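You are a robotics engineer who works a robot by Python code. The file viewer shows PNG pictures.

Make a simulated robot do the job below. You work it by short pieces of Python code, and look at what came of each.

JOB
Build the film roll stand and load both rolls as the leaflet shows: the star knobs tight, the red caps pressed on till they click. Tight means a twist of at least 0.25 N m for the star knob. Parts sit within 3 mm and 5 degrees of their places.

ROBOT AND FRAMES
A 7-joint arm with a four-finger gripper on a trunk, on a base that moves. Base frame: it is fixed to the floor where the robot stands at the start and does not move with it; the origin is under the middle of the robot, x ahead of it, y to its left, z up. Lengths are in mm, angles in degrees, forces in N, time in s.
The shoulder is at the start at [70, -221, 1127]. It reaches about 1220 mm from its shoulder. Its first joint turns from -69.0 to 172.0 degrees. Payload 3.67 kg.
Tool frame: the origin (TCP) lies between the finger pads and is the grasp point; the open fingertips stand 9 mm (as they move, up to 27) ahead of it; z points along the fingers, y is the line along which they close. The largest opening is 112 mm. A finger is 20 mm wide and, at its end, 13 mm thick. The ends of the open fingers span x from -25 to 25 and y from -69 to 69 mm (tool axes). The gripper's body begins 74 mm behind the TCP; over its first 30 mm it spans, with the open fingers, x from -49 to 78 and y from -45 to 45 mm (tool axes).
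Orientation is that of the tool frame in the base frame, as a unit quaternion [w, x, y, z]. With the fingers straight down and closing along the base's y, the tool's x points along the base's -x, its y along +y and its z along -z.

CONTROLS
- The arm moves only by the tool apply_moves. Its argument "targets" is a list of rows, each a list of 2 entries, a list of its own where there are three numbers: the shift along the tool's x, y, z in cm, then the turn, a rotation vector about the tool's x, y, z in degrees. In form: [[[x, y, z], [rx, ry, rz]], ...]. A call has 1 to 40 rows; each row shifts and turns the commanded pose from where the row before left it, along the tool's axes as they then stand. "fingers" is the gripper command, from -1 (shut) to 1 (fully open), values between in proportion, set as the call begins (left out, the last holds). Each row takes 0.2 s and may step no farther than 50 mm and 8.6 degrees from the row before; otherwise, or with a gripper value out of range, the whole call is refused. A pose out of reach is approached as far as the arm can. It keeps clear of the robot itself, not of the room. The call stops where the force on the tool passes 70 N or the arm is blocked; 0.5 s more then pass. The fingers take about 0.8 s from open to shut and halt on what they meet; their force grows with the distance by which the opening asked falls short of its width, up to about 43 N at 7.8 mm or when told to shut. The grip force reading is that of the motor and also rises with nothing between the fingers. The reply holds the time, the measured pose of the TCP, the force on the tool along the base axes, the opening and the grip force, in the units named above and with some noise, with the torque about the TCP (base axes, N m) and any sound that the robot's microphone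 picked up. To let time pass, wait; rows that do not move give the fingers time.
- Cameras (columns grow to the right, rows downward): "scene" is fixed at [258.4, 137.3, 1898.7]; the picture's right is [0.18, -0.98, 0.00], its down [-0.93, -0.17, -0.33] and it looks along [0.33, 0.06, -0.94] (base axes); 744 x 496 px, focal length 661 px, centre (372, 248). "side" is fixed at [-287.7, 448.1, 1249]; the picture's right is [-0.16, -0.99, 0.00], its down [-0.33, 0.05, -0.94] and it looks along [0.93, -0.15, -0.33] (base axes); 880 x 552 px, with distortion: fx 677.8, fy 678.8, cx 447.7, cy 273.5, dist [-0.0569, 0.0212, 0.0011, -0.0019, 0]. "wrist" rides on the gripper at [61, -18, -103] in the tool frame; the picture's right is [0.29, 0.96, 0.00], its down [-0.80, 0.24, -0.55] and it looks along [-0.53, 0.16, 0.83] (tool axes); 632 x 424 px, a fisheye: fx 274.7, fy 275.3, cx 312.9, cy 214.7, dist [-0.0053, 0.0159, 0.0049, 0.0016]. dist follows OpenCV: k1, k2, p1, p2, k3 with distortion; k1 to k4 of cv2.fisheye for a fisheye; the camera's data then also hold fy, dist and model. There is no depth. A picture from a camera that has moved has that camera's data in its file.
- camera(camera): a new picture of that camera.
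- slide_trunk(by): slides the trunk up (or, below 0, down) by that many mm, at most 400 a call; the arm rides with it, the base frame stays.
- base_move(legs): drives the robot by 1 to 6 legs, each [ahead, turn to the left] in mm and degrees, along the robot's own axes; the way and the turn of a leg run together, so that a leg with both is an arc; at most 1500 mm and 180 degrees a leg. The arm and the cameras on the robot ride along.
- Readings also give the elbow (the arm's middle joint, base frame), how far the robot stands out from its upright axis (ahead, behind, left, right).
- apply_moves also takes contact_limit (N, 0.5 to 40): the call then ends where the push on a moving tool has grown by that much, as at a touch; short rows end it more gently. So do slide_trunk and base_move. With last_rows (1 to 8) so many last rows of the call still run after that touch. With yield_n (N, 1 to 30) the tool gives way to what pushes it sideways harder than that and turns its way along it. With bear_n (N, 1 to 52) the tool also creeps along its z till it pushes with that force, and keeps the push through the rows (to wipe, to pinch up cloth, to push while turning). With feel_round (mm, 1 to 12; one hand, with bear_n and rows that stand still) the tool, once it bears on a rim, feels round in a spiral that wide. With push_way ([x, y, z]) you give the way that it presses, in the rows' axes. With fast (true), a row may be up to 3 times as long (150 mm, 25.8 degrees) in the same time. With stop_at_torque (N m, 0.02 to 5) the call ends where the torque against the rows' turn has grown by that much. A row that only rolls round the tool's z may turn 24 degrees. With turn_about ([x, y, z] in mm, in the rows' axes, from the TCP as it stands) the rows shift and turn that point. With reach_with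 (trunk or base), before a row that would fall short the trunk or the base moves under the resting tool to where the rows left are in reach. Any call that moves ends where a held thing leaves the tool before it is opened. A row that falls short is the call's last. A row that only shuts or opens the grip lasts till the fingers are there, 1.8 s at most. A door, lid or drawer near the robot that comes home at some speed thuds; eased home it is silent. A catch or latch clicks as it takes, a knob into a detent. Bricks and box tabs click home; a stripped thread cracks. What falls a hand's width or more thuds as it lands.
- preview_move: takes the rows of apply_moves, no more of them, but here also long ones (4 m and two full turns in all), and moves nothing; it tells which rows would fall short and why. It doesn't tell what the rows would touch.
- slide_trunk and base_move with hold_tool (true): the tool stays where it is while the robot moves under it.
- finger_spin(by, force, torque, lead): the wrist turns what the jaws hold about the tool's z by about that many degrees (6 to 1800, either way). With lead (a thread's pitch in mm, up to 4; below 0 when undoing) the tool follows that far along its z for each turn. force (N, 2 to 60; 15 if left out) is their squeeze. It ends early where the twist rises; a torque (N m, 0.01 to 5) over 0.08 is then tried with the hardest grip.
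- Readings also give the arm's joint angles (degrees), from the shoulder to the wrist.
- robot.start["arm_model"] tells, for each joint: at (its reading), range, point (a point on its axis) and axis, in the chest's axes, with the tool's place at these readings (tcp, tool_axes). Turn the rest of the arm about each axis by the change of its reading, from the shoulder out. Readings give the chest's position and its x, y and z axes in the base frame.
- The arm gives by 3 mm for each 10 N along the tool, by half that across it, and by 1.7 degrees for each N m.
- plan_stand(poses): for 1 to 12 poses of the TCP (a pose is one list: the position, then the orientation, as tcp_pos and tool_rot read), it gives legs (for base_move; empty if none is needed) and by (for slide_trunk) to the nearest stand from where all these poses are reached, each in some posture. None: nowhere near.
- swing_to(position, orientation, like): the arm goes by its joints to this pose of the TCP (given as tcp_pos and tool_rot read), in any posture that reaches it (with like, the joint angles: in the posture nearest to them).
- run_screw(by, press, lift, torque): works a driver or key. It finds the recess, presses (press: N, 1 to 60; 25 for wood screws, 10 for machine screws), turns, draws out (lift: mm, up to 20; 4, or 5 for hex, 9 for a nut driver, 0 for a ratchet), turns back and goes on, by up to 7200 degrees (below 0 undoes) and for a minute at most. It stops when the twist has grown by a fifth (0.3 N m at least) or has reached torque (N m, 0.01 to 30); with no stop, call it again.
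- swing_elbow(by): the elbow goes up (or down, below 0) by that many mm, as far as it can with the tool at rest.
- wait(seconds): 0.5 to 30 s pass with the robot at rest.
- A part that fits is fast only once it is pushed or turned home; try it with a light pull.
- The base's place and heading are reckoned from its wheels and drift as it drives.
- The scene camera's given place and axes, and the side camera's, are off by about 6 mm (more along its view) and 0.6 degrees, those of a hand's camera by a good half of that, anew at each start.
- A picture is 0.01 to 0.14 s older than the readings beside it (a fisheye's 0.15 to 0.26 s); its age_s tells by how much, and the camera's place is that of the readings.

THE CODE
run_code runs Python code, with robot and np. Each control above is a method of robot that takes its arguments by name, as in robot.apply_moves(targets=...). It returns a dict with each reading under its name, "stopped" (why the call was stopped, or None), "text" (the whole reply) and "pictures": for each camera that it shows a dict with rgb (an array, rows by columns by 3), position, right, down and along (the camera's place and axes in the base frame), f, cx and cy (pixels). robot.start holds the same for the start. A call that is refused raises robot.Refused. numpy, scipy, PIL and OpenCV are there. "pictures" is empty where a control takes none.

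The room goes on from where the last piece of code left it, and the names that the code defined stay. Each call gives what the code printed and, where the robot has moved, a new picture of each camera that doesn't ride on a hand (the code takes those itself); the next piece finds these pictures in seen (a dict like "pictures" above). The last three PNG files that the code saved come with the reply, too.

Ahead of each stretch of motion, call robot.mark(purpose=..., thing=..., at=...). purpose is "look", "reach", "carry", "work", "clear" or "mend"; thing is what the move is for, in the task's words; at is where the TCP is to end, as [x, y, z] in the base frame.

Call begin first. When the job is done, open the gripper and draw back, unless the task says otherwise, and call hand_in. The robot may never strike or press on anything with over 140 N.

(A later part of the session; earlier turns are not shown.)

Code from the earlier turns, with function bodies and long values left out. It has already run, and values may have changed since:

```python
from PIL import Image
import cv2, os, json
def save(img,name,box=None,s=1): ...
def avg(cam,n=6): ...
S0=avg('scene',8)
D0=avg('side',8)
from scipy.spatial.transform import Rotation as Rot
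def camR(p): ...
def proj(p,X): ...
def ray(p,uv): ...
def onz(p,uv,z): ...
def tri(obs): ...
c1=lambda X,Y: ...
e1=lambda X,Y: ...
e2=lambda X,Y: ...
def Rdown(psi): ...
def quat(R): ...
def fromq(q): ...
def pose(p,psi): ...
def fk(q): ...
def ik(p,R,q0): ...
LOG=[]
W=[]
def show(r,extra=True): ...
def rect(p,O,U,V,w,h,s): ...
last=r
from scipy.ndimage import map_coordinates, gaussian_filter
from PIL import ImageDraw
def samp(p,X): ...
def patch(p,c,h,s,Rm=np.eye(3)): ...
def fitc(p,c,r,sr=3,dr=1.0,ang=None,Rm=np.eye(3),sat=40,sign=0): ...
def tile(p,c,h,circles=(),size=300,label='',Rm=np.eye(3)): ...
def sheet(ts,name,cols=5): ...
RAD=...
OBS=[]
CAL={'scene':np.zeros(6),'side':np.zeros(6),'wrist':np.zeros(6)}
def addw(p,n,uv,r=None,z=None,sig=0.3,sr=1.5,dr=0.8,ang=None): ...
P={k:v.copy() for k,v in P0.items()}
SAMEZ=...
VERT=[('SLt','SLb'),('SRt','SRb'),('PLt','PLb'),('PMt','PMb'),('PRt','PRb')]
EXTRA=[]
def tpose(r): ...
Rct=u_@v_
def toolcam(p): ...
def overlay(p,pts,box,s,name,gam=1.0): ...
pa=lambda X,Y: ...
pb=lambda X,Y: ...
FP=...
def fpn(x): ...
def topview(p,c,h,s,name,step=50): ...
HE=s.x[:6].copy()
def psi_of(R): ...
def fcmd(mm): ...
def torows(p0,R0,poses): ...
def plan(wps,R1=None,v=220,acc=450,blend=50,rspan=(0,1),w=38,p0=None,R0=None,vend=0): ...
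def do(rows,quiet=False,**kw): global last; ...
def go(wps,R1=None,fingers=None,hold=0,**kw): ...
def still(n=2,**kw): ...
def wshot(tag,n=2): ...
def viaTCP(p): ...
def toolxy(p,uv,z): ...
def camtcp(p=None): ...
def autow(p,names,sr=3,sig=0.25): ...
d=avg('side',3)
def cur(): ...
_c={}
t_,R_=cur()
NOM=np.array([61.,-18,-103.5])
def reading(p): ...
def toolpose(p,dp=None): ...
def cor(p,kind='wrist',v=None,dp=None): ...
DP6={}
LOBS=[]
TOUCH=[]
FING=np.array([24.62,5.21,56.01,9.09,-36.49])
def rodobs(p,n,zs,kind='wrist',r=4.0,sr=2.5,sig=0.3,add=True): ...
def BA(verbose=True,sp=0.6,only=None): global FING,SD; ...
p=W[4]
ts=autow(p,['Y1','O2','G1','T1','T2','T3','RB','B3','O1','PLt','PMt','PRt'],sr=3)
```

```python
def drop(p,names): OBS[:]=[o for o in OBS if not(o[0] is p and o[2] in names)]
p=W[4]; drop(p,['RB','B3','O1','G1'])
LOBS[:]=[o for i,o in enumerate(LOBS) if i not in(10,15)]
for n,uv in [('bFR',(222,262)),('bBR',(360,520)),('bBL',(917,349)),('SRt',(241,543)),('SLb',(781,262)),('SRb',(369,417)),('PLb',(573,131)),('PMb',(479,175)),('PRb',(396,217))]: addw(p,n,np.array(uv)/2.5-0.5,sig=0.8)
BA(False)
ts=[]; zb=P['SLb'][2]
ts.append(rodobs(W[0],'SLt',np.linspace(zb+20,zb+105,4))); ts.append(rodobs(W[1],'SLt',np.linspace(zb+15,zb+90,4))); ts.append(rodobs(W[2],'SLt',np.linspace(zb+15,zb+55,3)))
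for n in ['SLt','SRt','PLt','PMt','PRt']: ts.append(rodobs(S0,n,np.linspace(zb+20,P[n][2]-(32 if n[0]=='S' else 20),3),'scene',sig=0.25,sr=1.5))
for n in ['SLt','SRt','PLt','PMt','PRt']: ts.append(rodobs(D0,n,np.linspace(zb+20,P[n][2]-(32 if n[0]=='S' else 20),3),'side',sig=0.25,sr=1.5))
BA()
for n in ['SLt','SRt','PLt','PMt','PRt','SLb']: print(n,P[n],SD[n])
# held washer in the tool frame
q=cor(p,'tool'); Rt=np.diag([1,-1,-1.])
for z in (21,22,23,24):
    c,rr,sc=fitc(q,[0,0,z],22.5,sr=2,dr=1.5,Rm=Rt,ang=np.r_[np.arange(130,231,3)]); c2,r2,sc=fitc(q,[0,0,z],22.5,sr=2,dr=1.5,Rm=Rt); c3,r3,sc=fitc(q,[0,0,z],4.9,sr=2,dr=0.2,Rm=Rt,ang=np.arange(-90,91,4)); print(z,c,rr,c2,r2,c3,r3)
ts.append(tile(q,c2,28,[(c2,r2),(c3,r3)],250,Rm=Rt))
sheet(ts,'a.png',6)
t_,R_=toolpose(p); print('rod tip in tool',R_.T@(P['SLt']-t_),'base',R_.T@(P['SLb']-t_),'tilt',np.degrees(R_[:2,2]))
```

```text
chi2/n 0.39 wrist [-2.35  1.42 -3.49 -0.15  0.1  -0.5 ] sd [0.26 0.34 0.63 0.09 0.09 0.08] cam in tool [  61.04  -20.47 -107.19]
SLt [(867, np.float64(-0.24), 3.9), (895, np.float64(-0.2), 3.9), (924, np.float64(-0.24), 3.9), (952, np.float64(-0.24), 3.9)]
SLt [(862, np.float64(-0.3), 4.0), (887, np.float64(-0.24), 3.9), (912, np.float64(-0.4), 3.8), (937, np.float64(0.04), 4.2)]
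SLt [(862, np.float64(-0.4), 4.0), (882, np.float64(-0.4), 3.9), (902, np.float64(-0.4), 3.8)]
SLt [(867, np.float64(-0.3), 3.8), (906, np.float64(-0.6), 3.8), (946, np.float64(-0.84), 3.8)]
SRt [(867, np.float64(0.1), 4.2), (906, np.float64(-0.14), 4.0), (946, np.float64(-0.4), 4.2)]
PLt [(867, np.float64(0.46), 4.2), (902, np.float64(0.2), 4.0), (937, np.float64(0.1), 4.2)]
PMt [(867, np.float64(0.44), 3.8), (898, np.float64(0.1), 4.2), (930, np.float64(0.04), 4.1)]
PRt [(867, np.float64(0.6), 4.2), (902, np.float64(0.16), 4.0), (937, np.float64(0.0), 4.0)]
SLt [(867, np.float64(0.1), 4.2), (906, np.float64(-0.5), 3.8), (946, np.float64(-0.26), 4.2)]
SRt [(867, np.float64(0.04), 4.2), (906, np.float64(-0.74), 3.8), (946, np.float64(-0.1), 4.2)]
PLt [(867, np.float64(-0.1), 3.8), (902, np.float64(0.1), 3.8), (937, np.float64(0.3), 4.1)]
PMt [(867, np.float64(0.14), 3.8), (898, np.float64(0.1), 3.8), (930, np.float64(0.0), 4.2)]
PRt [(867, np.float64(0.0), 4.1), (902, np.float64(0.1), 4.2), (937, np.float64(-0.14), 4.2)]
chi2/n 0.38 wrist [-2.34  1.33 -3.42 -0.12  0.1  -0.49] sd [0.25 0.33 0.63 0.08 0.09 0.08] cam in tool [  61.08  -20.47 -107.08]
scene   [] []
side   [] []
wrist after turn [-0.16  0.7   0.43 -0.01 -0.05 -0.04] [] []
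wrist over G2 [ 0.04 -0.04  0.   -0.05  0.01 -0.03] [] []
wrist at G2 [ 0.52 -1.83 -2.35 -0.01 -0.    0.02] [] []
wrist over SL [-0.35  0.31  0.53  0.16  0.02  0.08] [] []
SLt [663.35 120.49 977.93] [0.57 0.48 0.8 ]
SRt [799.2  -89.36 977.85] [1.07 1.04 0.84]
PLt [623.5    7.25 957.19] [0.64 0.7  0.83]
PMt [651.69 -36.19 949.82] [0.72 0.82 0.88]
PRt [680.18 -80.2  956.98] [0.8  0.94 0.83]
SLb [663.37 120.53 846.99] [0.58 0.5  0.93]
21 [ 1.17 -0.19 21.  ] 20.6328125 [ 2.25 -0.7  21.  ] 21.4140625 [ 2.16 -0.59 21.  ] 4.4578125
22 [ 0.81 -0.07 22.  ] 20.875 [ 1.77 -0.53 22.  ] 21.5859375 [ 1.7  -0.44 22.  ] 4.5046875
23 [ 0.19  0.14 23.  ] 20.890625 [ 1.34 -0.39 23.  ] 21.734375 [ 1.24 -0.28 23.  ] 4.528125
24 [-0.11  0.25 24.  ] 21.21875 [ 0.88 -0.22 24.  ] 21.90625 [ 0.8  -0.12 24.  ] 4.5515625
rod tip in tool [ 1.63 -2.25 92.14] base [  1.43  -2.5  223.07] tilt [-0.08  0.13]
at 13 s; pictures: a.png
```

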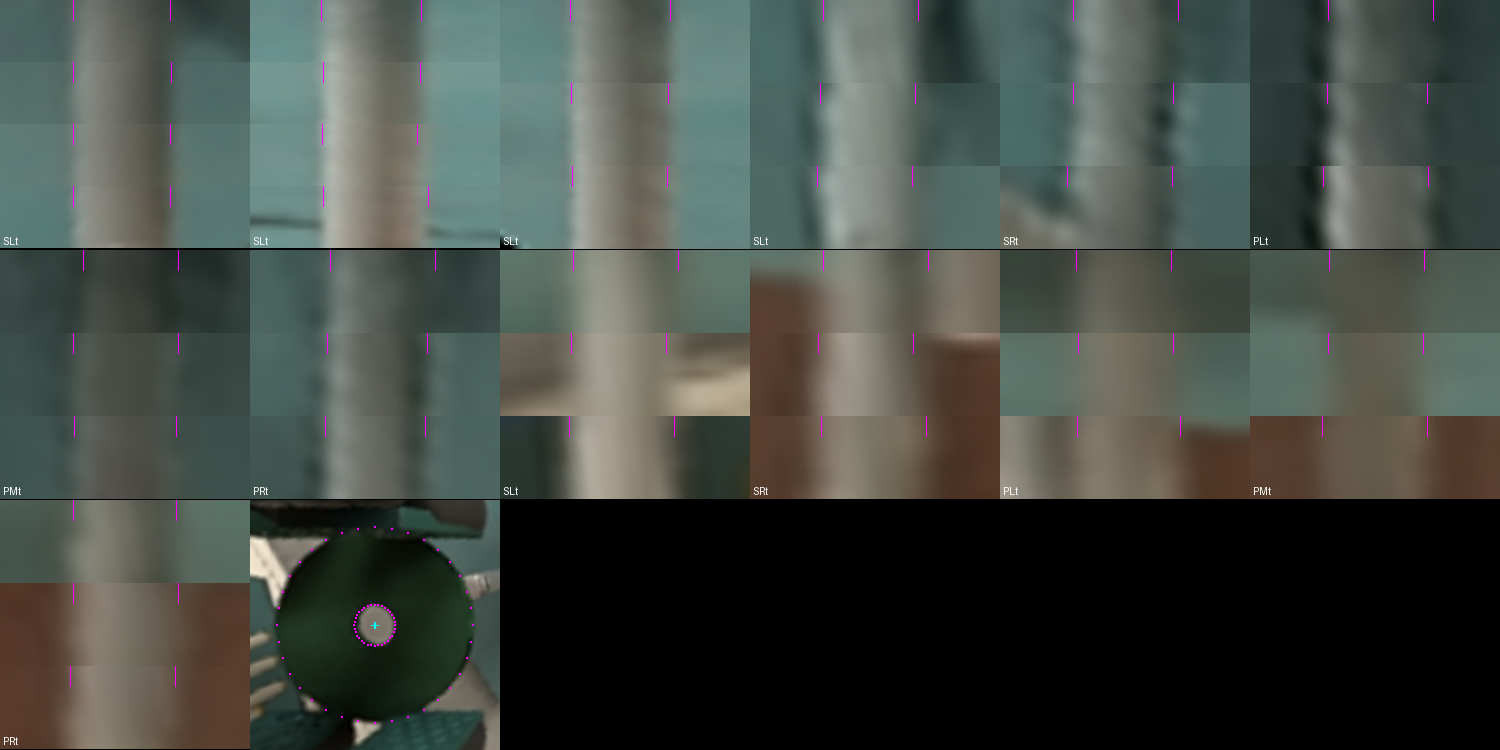

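```python
def rel(d,R1=None,lat=0.6,**kw):
    # shift by d in the tool frame; the sideways part is done in the first stretch
    t_,R_=cur(); d=np.array(d,float)
    return go([t_+R_.apply([d[0],d[1],d[2]*lat]),t_+R_.apply(d)],R1,blend=abs(d[2])*0.3+0.1,**kw)
rel([1.1,-2.3,61],v=120,acc=300)
p=wshot('SL tip'); save(p['rgb'],'w.png',(255,110,385,230),9)
d=avg('side',3); save(d['rgb'],'d.png',(520,195,600,265),12)
ts=autow(p,['PLt','PMt','PRt','Y1','T1','T2','T3'],sr=2.5)
ts.append(rodobs(p,'SLt',np.linspace(zb+12,zb+50,3)))
for n in ['SRt','PLt','PMt','PRt']: ts.append(rodobs(p,n,np.linspace(zb+20,P[n][2]-(32 if n[0]=='S' else 15),4)))
sheet(ts,'a.png',6)
BA(only=2)
t_,R_=toolpose(p); print('rod tip in tool',R_.T@(P['SLt']-t_),'base',R_.T@(P['SLb']-t_),'tilt',np.degrees(R_[:2,2]))
```

```text
t 14.2 pos [665.2, 119.8, 1011.3] F [-0.6, 0.2, -0.1] T [0.01, 0.01, -0.02] open 40.5 grip 24.0 stopped None
    joint angles: [159.3, 0.9, -16.4, 124.3, 8.4, -35.8, 19.3]
    joints allow a turn about the tool's z of: [70.0, -260.0]
    psi 0.02 tilt [0.01 0.06]
W 5 cam in tool [  62.2  -18.9 -102.5] [0.12 0.02 0.03]
SLt [(859, np.float64(2.26), 3.8), (878, np.float64(2.46), 4.0), (897, np.float64(2.48), 4.2)]
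SRt [(867, np.float64(0.5), 4.0), (893, np.float64(0.3), 4.0), (920, np.float64(0.66), 4.2), (946, np.float64(0.56), 4.2)]
PLt [(867, np.float64(-0.1), 3.8), (892, np.float64(-0.34), 3.8), (917, np.float64(-0.16), 3.8), (942, np.float64(-0.34), 3.8)]
PMt [(867, np.float64(-0.74), 4.2), (890, np.float64(-0.64), 4.1), (912, np.float64(-0.6), 4.0), (935, np.float64(-0.6), 4.0)]
PRt [(867, np.float64(-0.6), 4.0), (892, np.float64(-0.6), 4.1), (917, np.float64(-0.5), 4.1), (942, np.float64(-0.5), 4.0)]
chi2/n 0.44 wrist [-2.34  1.37 -3.18 -0.15  0.1  -0.5 ] sd [0.24 0.31 0.62 0.07 0.08 0.08] cam in tool [  60.92  -20.43 -106.9 ]
wrist over SL [-0.74  1.1   0.64  0.14  0.02  0.06] [] []
wrist SL tip [ 0.72 -1.15 -0.76 -0.    0.01  0.02] [('PLt', [0.1, 1.0])] []
rod tip in tool [ 2.64  2.91 31.58] base [  2.61   2.8  162.12] tilt [-0.01  0.06]
at 14 s; pictures: scene, side, w.png, d.png, a.png
```

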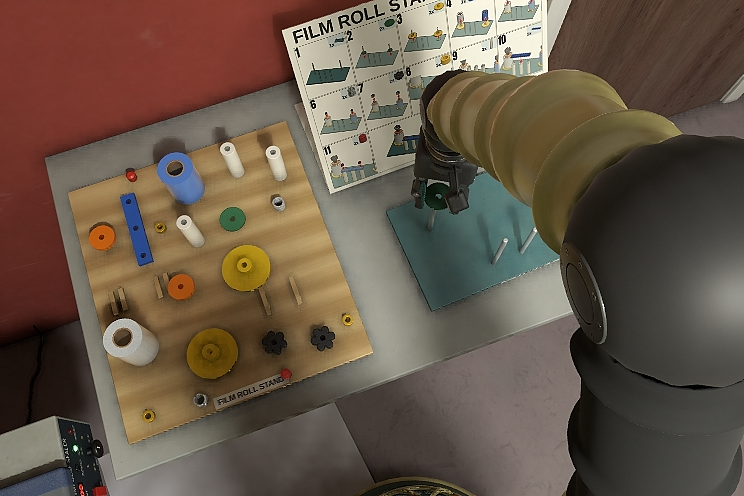

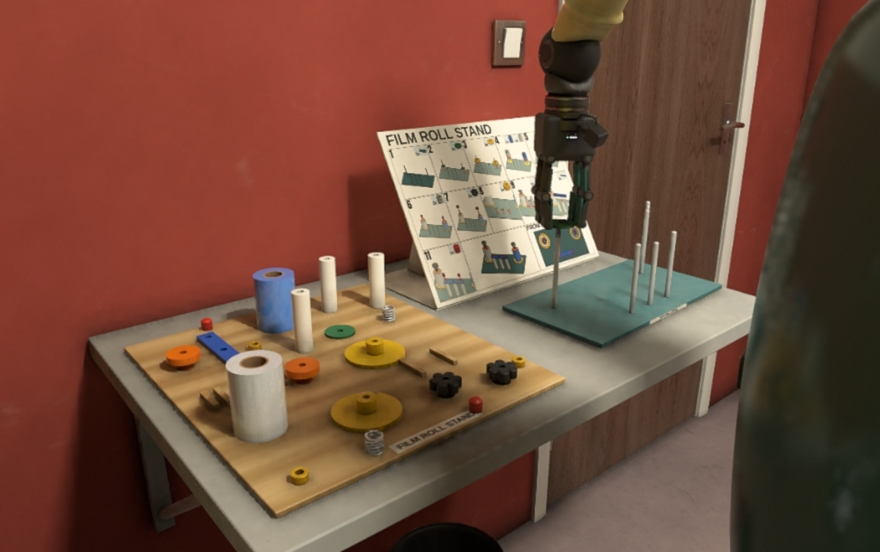

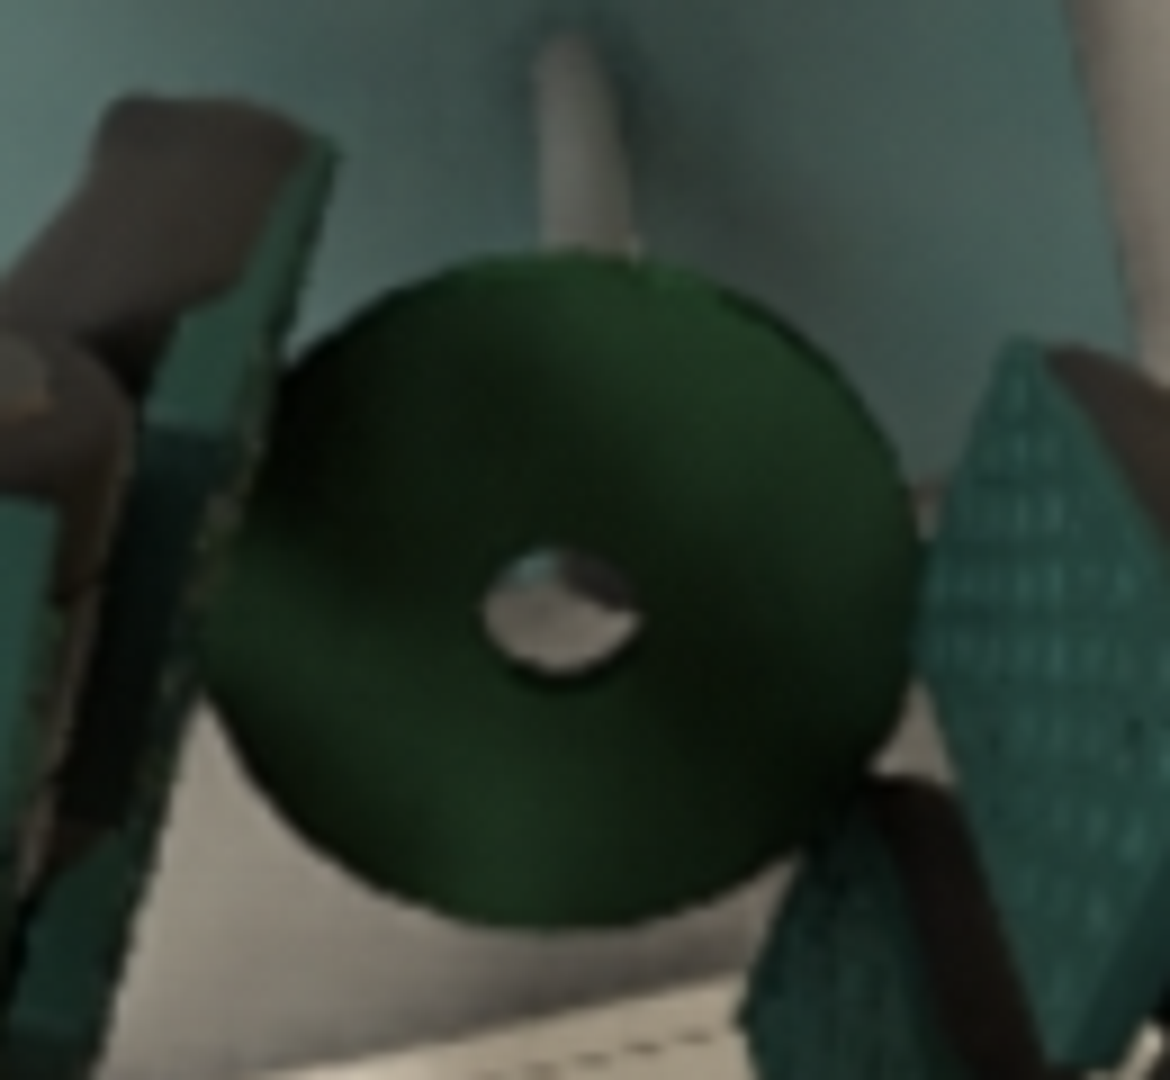

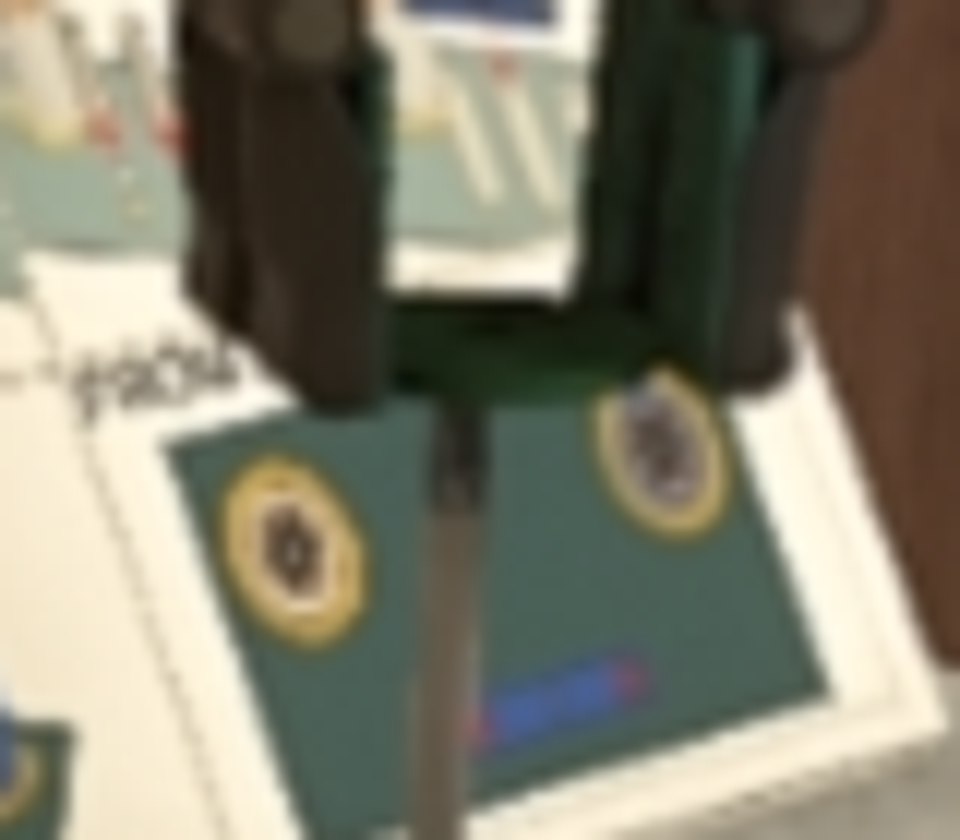

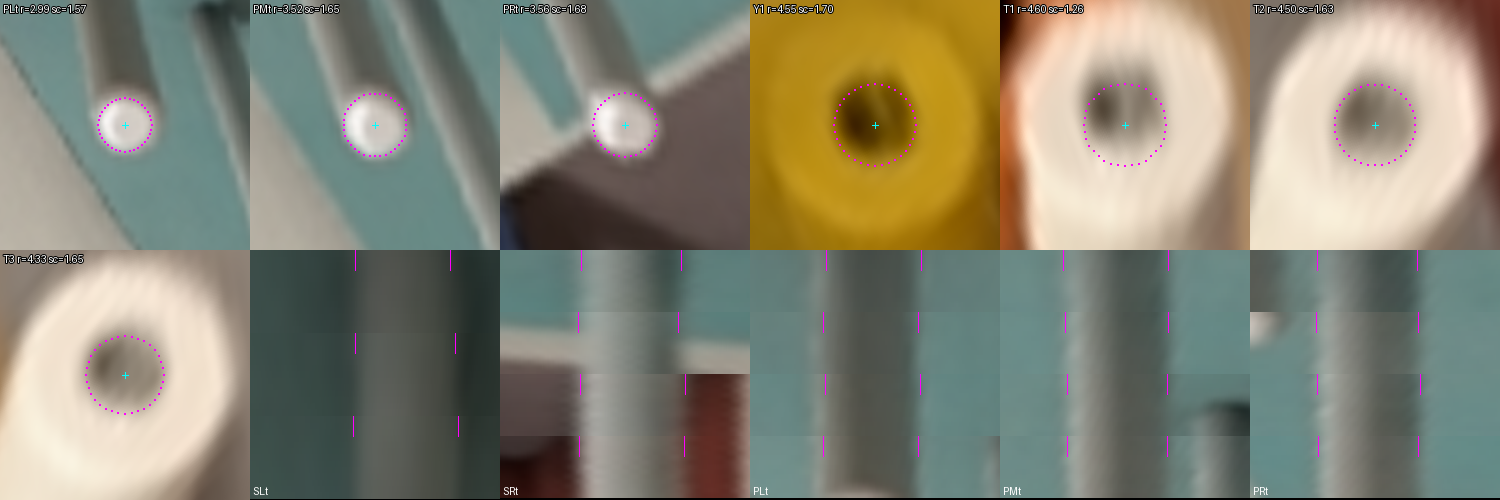

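```python
def shift(a,b,box):
    x0,y0,x1,y1=box; A_=a['rgb'][y0:y1,x0:x1].astype(np.float32).mean(2); B_=b['rgb'][y0:y1,x0:x1].astype(np.float32).mean(2)
    M=np.eye(2,3,dtype=np.float32); cv2.findTransformECC(A_,B_,M,cv2.MOTION_TRANSLATION); return M[:,2]
p0_=avg('wrist',2); print(p0_['position'],W[5]['position'],shift(W[5],p0_,(60,40,230,200)),shift(W[5],p0_,(470,80,580,250)),p0_['age_s'])
last=robot.wait(seconds=0.5); show(last)
p=wshot('SL tip b'); print(p['position'],shift(W[5],p,(60,40,230,200)),shift(W[5],p,(470,80,580,250)))
for l in LOG: print(l['time'],l['tcp_pos'],l['joint angles'],l['chest position'],l['trunk travel left (down, up)'])
```

```text
[ 603.   100.9 1113.8] [ 603.   100.9 1113.8] [-0. -0.] [-0.    0.01] 0.223
t 14.7 pos [665.2, 119.8, 1011.4] F [-0.6, -0.8, -0.3] T [0.01, 0.03, 0.01] open 40.5 grip 23.5 stopped None
    mean force: [-0.03, -0.21, 0.25]
    joint angles: [159.4, 0.9, -16.4, 124.3, 8.4, -35.9, 19.3]
W 6 cam in tool [  62.2  -18.9 -102.5] [0.12 0.   0.02]
[ 603.   100.9 1113.9] [0.11 0.21] [-0.13  0.01]
7.1 [577.2, 323.5, 917.6] [147.4, -12.9, 0.6, 117.7, 21.0, -30.6, 31.2] [0.4, 0.1, 1125.3] [-575.0, 265.0]
7.9 [578.3, 319.7, 873.3] [143.2, -12.0, 0.7, 118.0, 21.3, -26.1, 30.4] [0.3, 0.2, 1125.4] [-575.0, 265.0]
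9.2 [577.5, 319.9, 877.0] [143.4, -12.0, 0.7, 118.0, 21.2, -26.3, 30.4] [0.1, 0.3, 1125.3] [-574.0, 266.0]
10.1 [577.1, 318.1, 874.6] [143.4, -12.0, 0.7, 118.1, 21.3, -26.2, 30.4] [0.6, -0.1, 1125.7] [-574.0, 266.0]
12.7 [665.8, 121.9, 1069.5] [164.1, -0.8, -17.0, 122.0, 7.9, -43.3, 19.9] [-0.3, 0.1, 1126.7] [-574.0, 266.0]
14.2 [665.2, 119.8, 1011.3] [159.3, 0.9, -16.4, 124.3, 8.4, -35.8, 19.3] [-0.5, 0.1, 1126.7] [-574.0, 266.0]
at 15 s; pictures: scene, side
```

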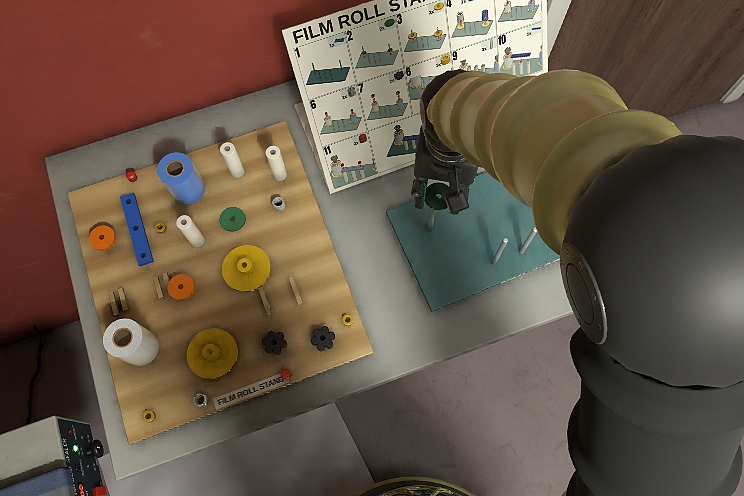

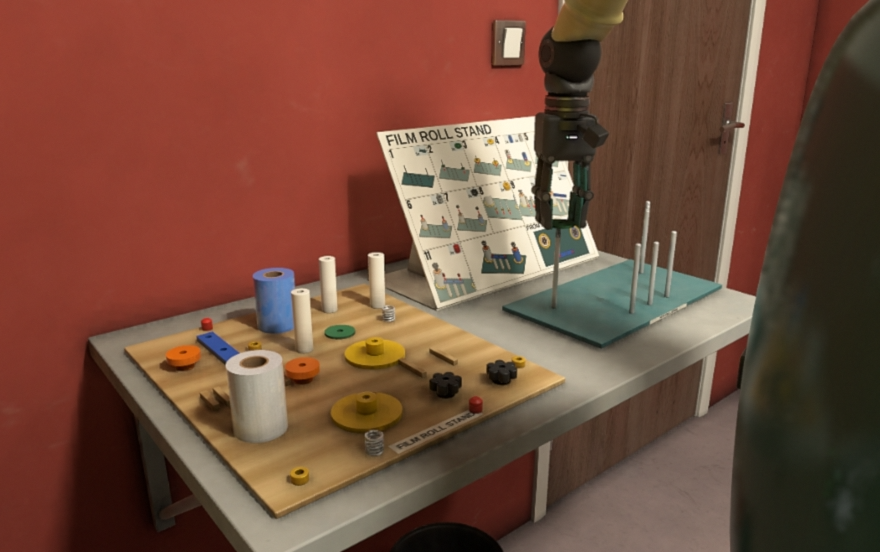

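```python
def circ(c,r,n=40): 
    a=np.linspace(0,2*np.pi,n,endpoint=False); return np.asarray(c,float)+r*np.stack([np.cos(a),np.sin(a),0*a],1)
def tip_view(p,n,hole=None,box=(285,140,350,205),s=12,name=None,gam=0.6):
    pts=[circ(P[n],3.9,24)]
    if hole is not None:
        t_,R_=toolpose(p); pts.append(t_+circ(hole[0],hole[1],24)@R_.T)
    return overlay(cor(p),np.vstack(pts),box,s,name,gam)
im0=tip_view(W[5],'SLt',([0.5,0,24.7],4.7))
do([[[0.21,0.29,0.05],[0,0,0]]])
p=wshot('SL tip c')
def locate(p,tips,rods,own=None,parts=()):
    ts=autow(p,list(tips)+list(parts),sr=2.5)
    for n,z0,z1,k in rods: ts.append(rodobs(p,n,np.linspace(z0,z1,k),sr=3.5 if n==own else 2.5))
    return ts
ts=locate(p,['PLt','PMt','PRt'],[('SLt',zb+12,zb+50,3),('SRt',zb+20,zb+100,3),('PLt',zb+20,zb+95,3),('PMt',zb+20,zb+88,3),('PRt',zb+20,zb+95,3)],'SLt',['Y1','T2','T3'])
BA(only=2,sp=1.2)
def report(p,n):
    t_,R_=toolpose(p); e=R_.T@(P[n]-t_); print(n,'in tool',e,'tool',t_,'tilt',np.degrees(R_[:2,2])); return e
report(W[5],'SLt'); report(p,'SLt')
sheet([tip_view(W[5],'SLt',([0.5,0,24.7],4.7)),tip_view(p,'SLt',([0.5,0,24.7],4.7))],'w.png'); sheet(ts,'a.png',6)
```

```text
t 15.3 pos [662.7, 123.1, 1010.2] F [-0.3, 0.9, 0.0] T [-0.01, 0.0, 0.0] open 40.5 grip 23.6 stopped None
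    joint angles: [159.3, 0.6, -16.1, 124.3, 8.6, -35.8, 19.6]
    joints allow a turn about the tool's z of: [70.0, -260.0]
    psi 0.02 tilt [-0.05 -0.09]
W 7 cam in tool [  60.    -17.81 -103.26] [ 0.05 -0.11  0.04]
SLt [(859, np.float64(3.3), 3.8), (878, np.float64(3.34), 3.9), (897, np.float64(3.48), 4.0)]
SRt [(867, np.float64(1.1), 4.0), (907, np.float64(1.54), 4.2), (947, np.float64(1.64), 4.2)]
PLt [(867, np.float64(-0.1), 3.8), (904, np.float64(-0.1), 3.8), (942, np.float64(-0.14), 3.8)]
PMt [(867, np.float64(-0.4), 4.2), (901, np.float64(-0.2), 4.1), (935, np.float64(0.06), 4.0)]
PRt [(867, np.float64(-0.16), 4.1), (904, np.float64(0.06), 4.0), (942, np.float64(0.2), 4.0)]
chi2/n 0.43 wrist [-2.36  1.3  -3.12 -0.15  0.09 -0.51] sd [0.24 0.31 0.64 0.07 0.09 0.08] cam in tool [  60.94  -20.45 -106.82]
wrist SL tip [ 0.47 -0.53 -0.69 -0.01  0.03  0.04] [('PLt', [0.1, 1.1])] []
wrist SL tip c [ 1.03 -2.5  -0.17  0.08 -0.01 -0.04] [] []
SLt in tool [ 2.81  2.96 31.31] tool [ 665.08  118.95 1010.14] tilt [-0.02  0.05]
SLt in tool [ 1.85  1.17 31.03] tool [ 664.13  120.77 1009.86] tilt [-0.04 -0.01]
at 15 s; pictures: scene, side, w.png, a.png
```

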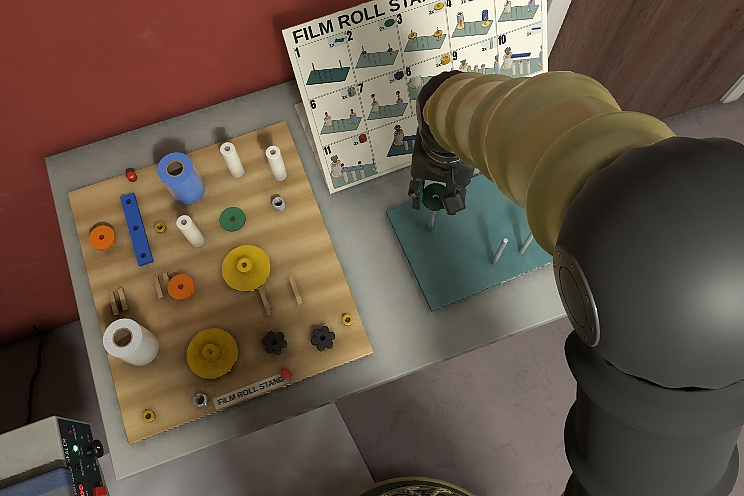

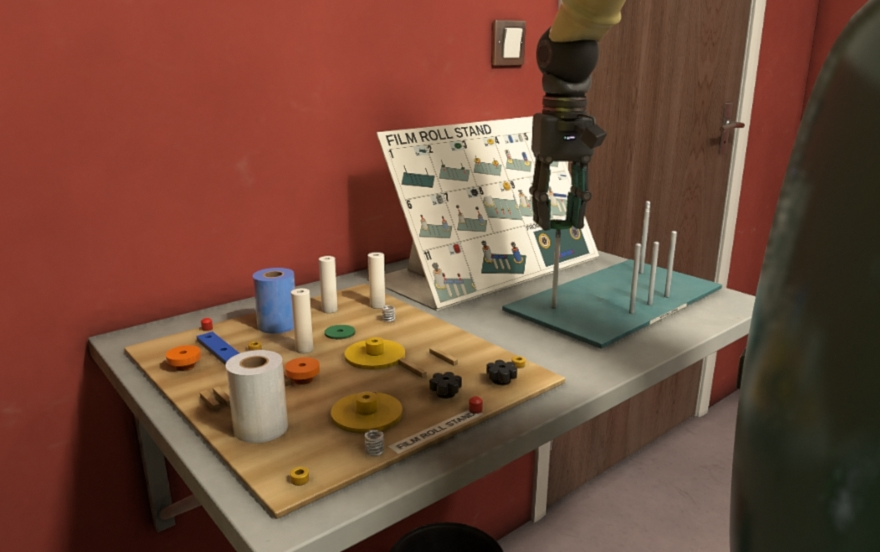

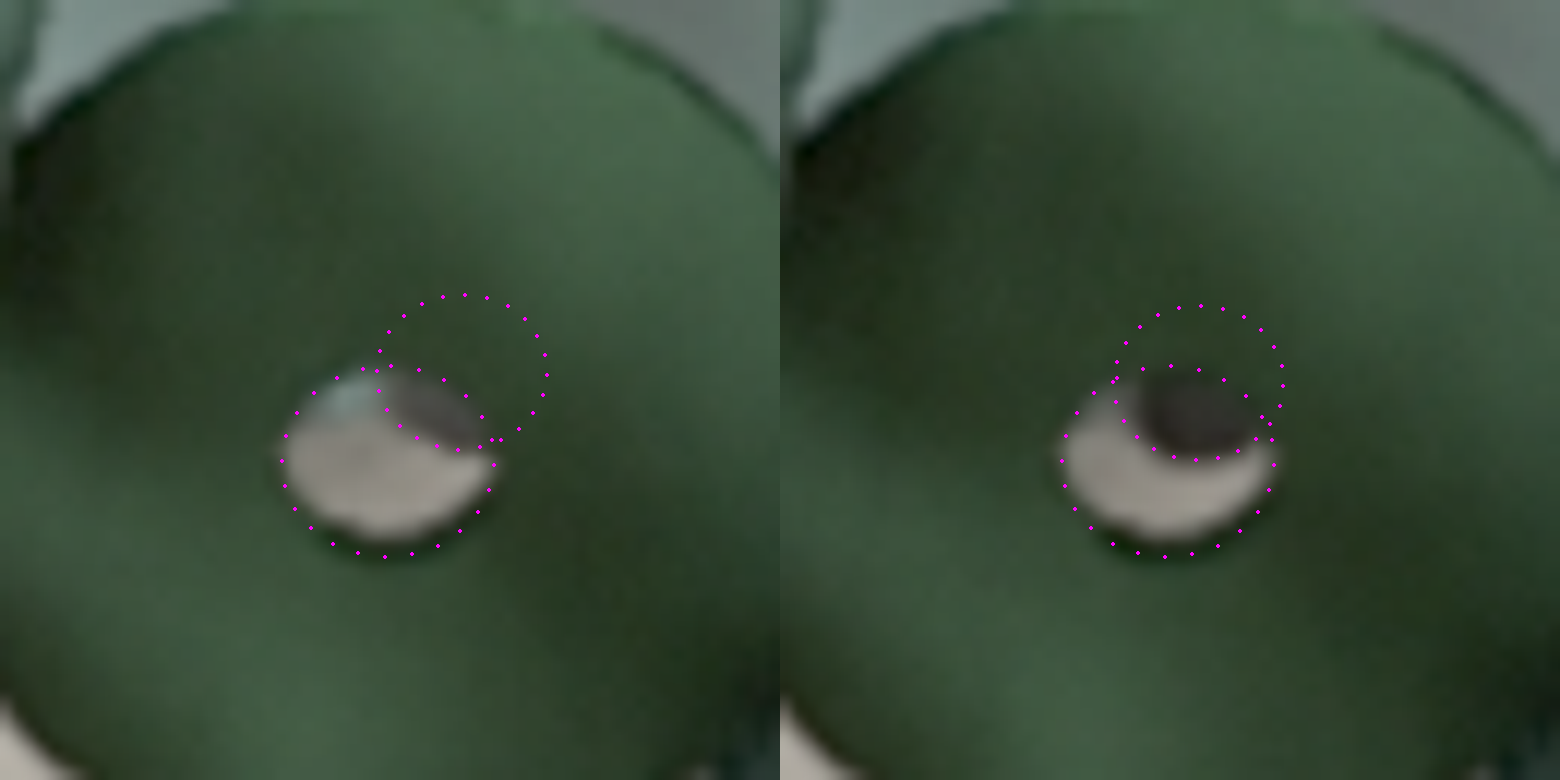

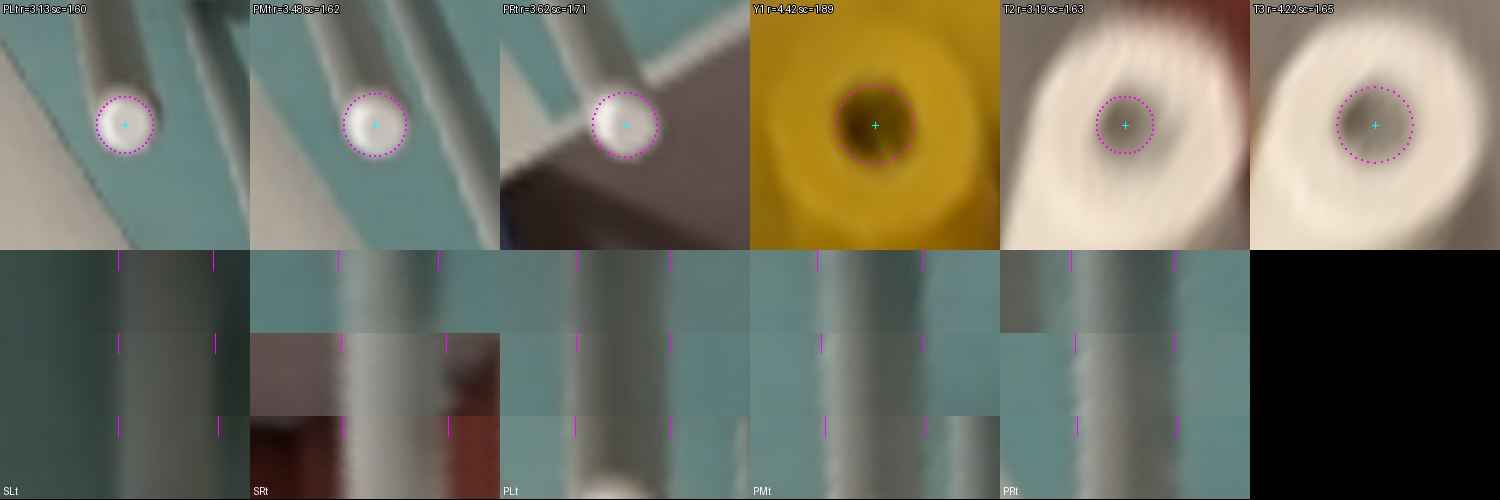

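```python
drop(W[7],['T2'])
do([[[0.03,0.02,0.15],[0,0,0]]]+[[[0,0,0.15],[0,0,0]]]*3+[[[0,0,0.3],[0,0,0]]]*3,contact_limit=3)
p=wshot('SL in')
ts=locate(p,['PLt','PMt','PRt'],[('SLt',zb+12,zb+40,3),('SRt',zb+20,zb+100,3),('PLt',zb+20,zb+95,3),('PMt',zb+20,zb+88,3),('PRt',zb+20,zb+95,3)],'SLt',['Y1','T3'])
BA(only=1,sp=1.2); report(p,'SLt')
sheet([tip_view(p,'SLt',([0.5,0,24.7],4.7),box=(265,125,375,235),s=8)],'w.png')
```

```text
t 17.4 pos [663.4, 122.9, 994.5] F [-0.9, 1.1, 0.4] T [0.0, 0.01, 0.01] open 40.5 grip 23.9 stopped None
    joint angles: [157.9, 1.1, -15.8, 124.8, 8.8, -33.8, 19.4]
    joints allow a turn about the tool's z of: [70.0, -260.0]
    psi 0.0 tilt [-0.02 -0.01]
W 8 cam in tool [  62.7  -18.2 -103.2] [-0.02 -0.05  0.01]
SLt [(859, np.float64(-0.14), 4.1), (873, np.float64(-0.2), 4.0), (887, np.float64(-0.4), 3.8)]
SRt [(867, np.float64(-0.8), 4.0), (907, np.float64(-0.56), 4.2), (947, np.float64(-0.36), 4.2)]
PLt [(867, np.float64(-0.44), 3.8), (904, np.float64(-1.0), 4.0), (942, np.float64(-0.2), 3.8)]
PMt [(867, np.float64(-0.64), 4.0), (901, np.float64(-0.64), 3.9), (935, np.float64(-0.4), 3.9)]
PRt [(867, np.float64(-0.84), 4.0), (904, np.float64(-0.6), 4.0), (942, np.float64(-0.46), 3.9)]
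chi2/n 0.42 wrist [-2.33  1.29 -3.15 -0.15  0.11 -0.51] sd [0.23 0.3  0.64 0.06 0.08 0.08] cam in tool [  60.96  -20.43 -106.84]
wrist SL in [ 0.35  0.28  0.02 -0.02 -0.01  0.02] [('PLt', [0.1, 0.7])] []
SLt in tool [ 0.65 -1.24 15.52] tool [662.86 123.07 994.35] tilt [-0.01 -0.03]
at 17 s; pictures: scene, side, w.png
```

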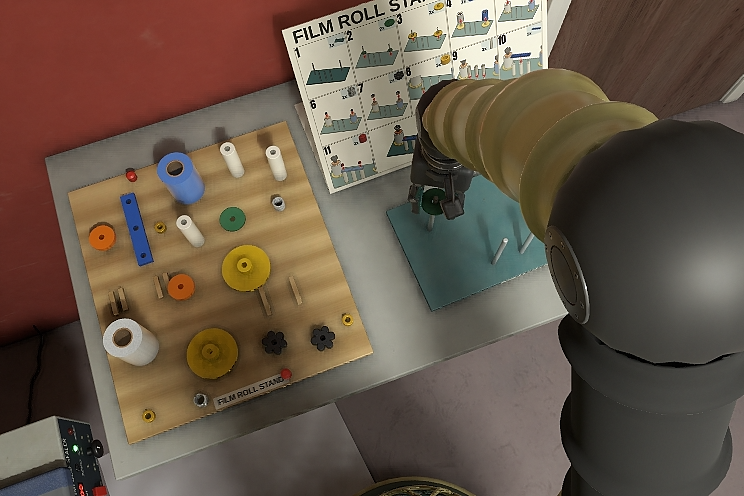

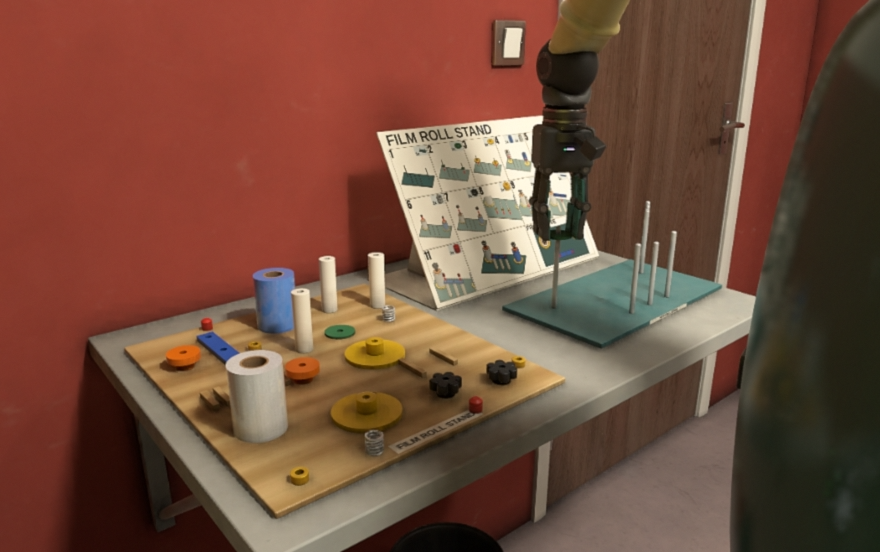

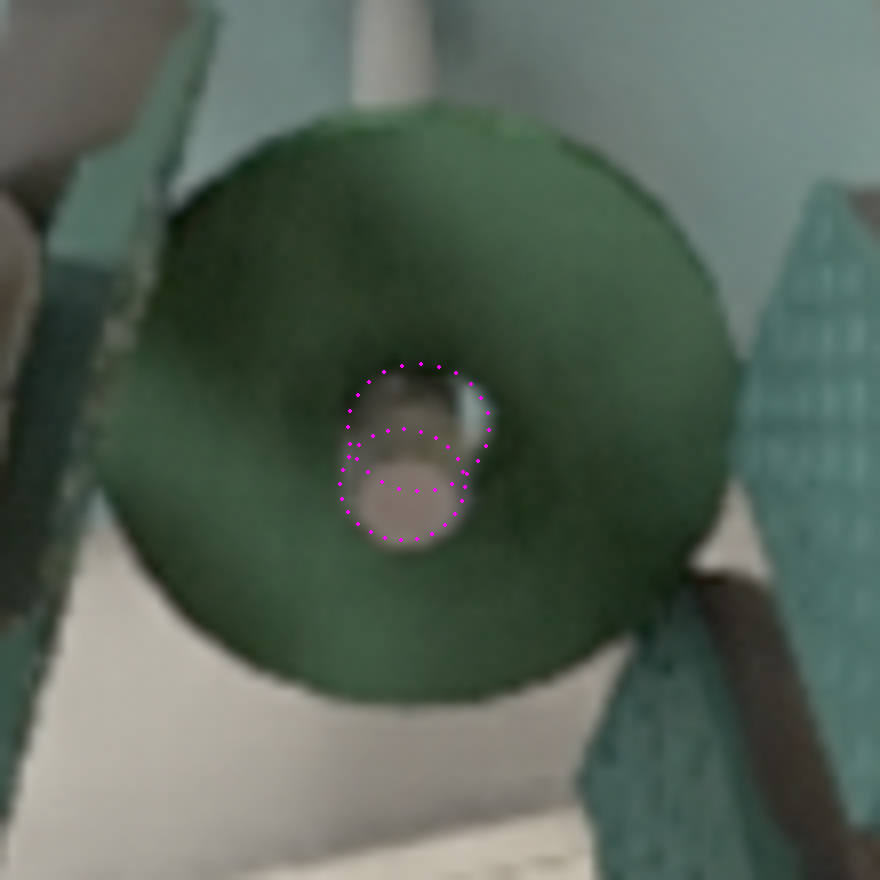

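```python
addw(W[8],'SLt',np.array([265+405/8-0.5,125+503/8-0.5]),sig=0.25)
rel([0,-1.0,81],v=110,acc=300,lat=0.3)
robot.mark(purpose='clear',thing='green washer',at=[663,122,1030])
still(2,fingers=fcmd(54))
p=wshot('SL released'); save(p['rgb'],'w.png',s=2)
```

```text
t 18.9 pos [662.0, 121.7, 913.6] F [1.2, 0.6, -0.3] T [0.02, -0.03, 0.01] open 39.9 grip 23.3 stopped None
    joint angles: [150.1, 3.8, -14.4, 126.0, 9.5, -24.3, 18.8]
    joints allow a turn about the tool's z of: [100.0, -260.0]
    psi 0.01 tilt [0.04 0.02]
t 20.3 pos [661.6, 121.2, 914.0] F [-0.2, 0.1, -0.3] T [0.02, 0.04, 0.0] open 53.9 grip 0.1 stopped None
    mean force: [0.43, 0.15, 0.03]
    joint angles: [150.1, 3.9, -14.4, 126.1, 9.5, -24.3, 18.7]
    joints allow a turn about the tool's z of: [100.0, -260.0]
    psi 0.01 tilt [0.05 0.1 ]
W 9 cam in tool [  60.7   -17.69 -102.54] [-0.03  0.11  0.02]
at 20 s; pictures: scene, side, w.png
```

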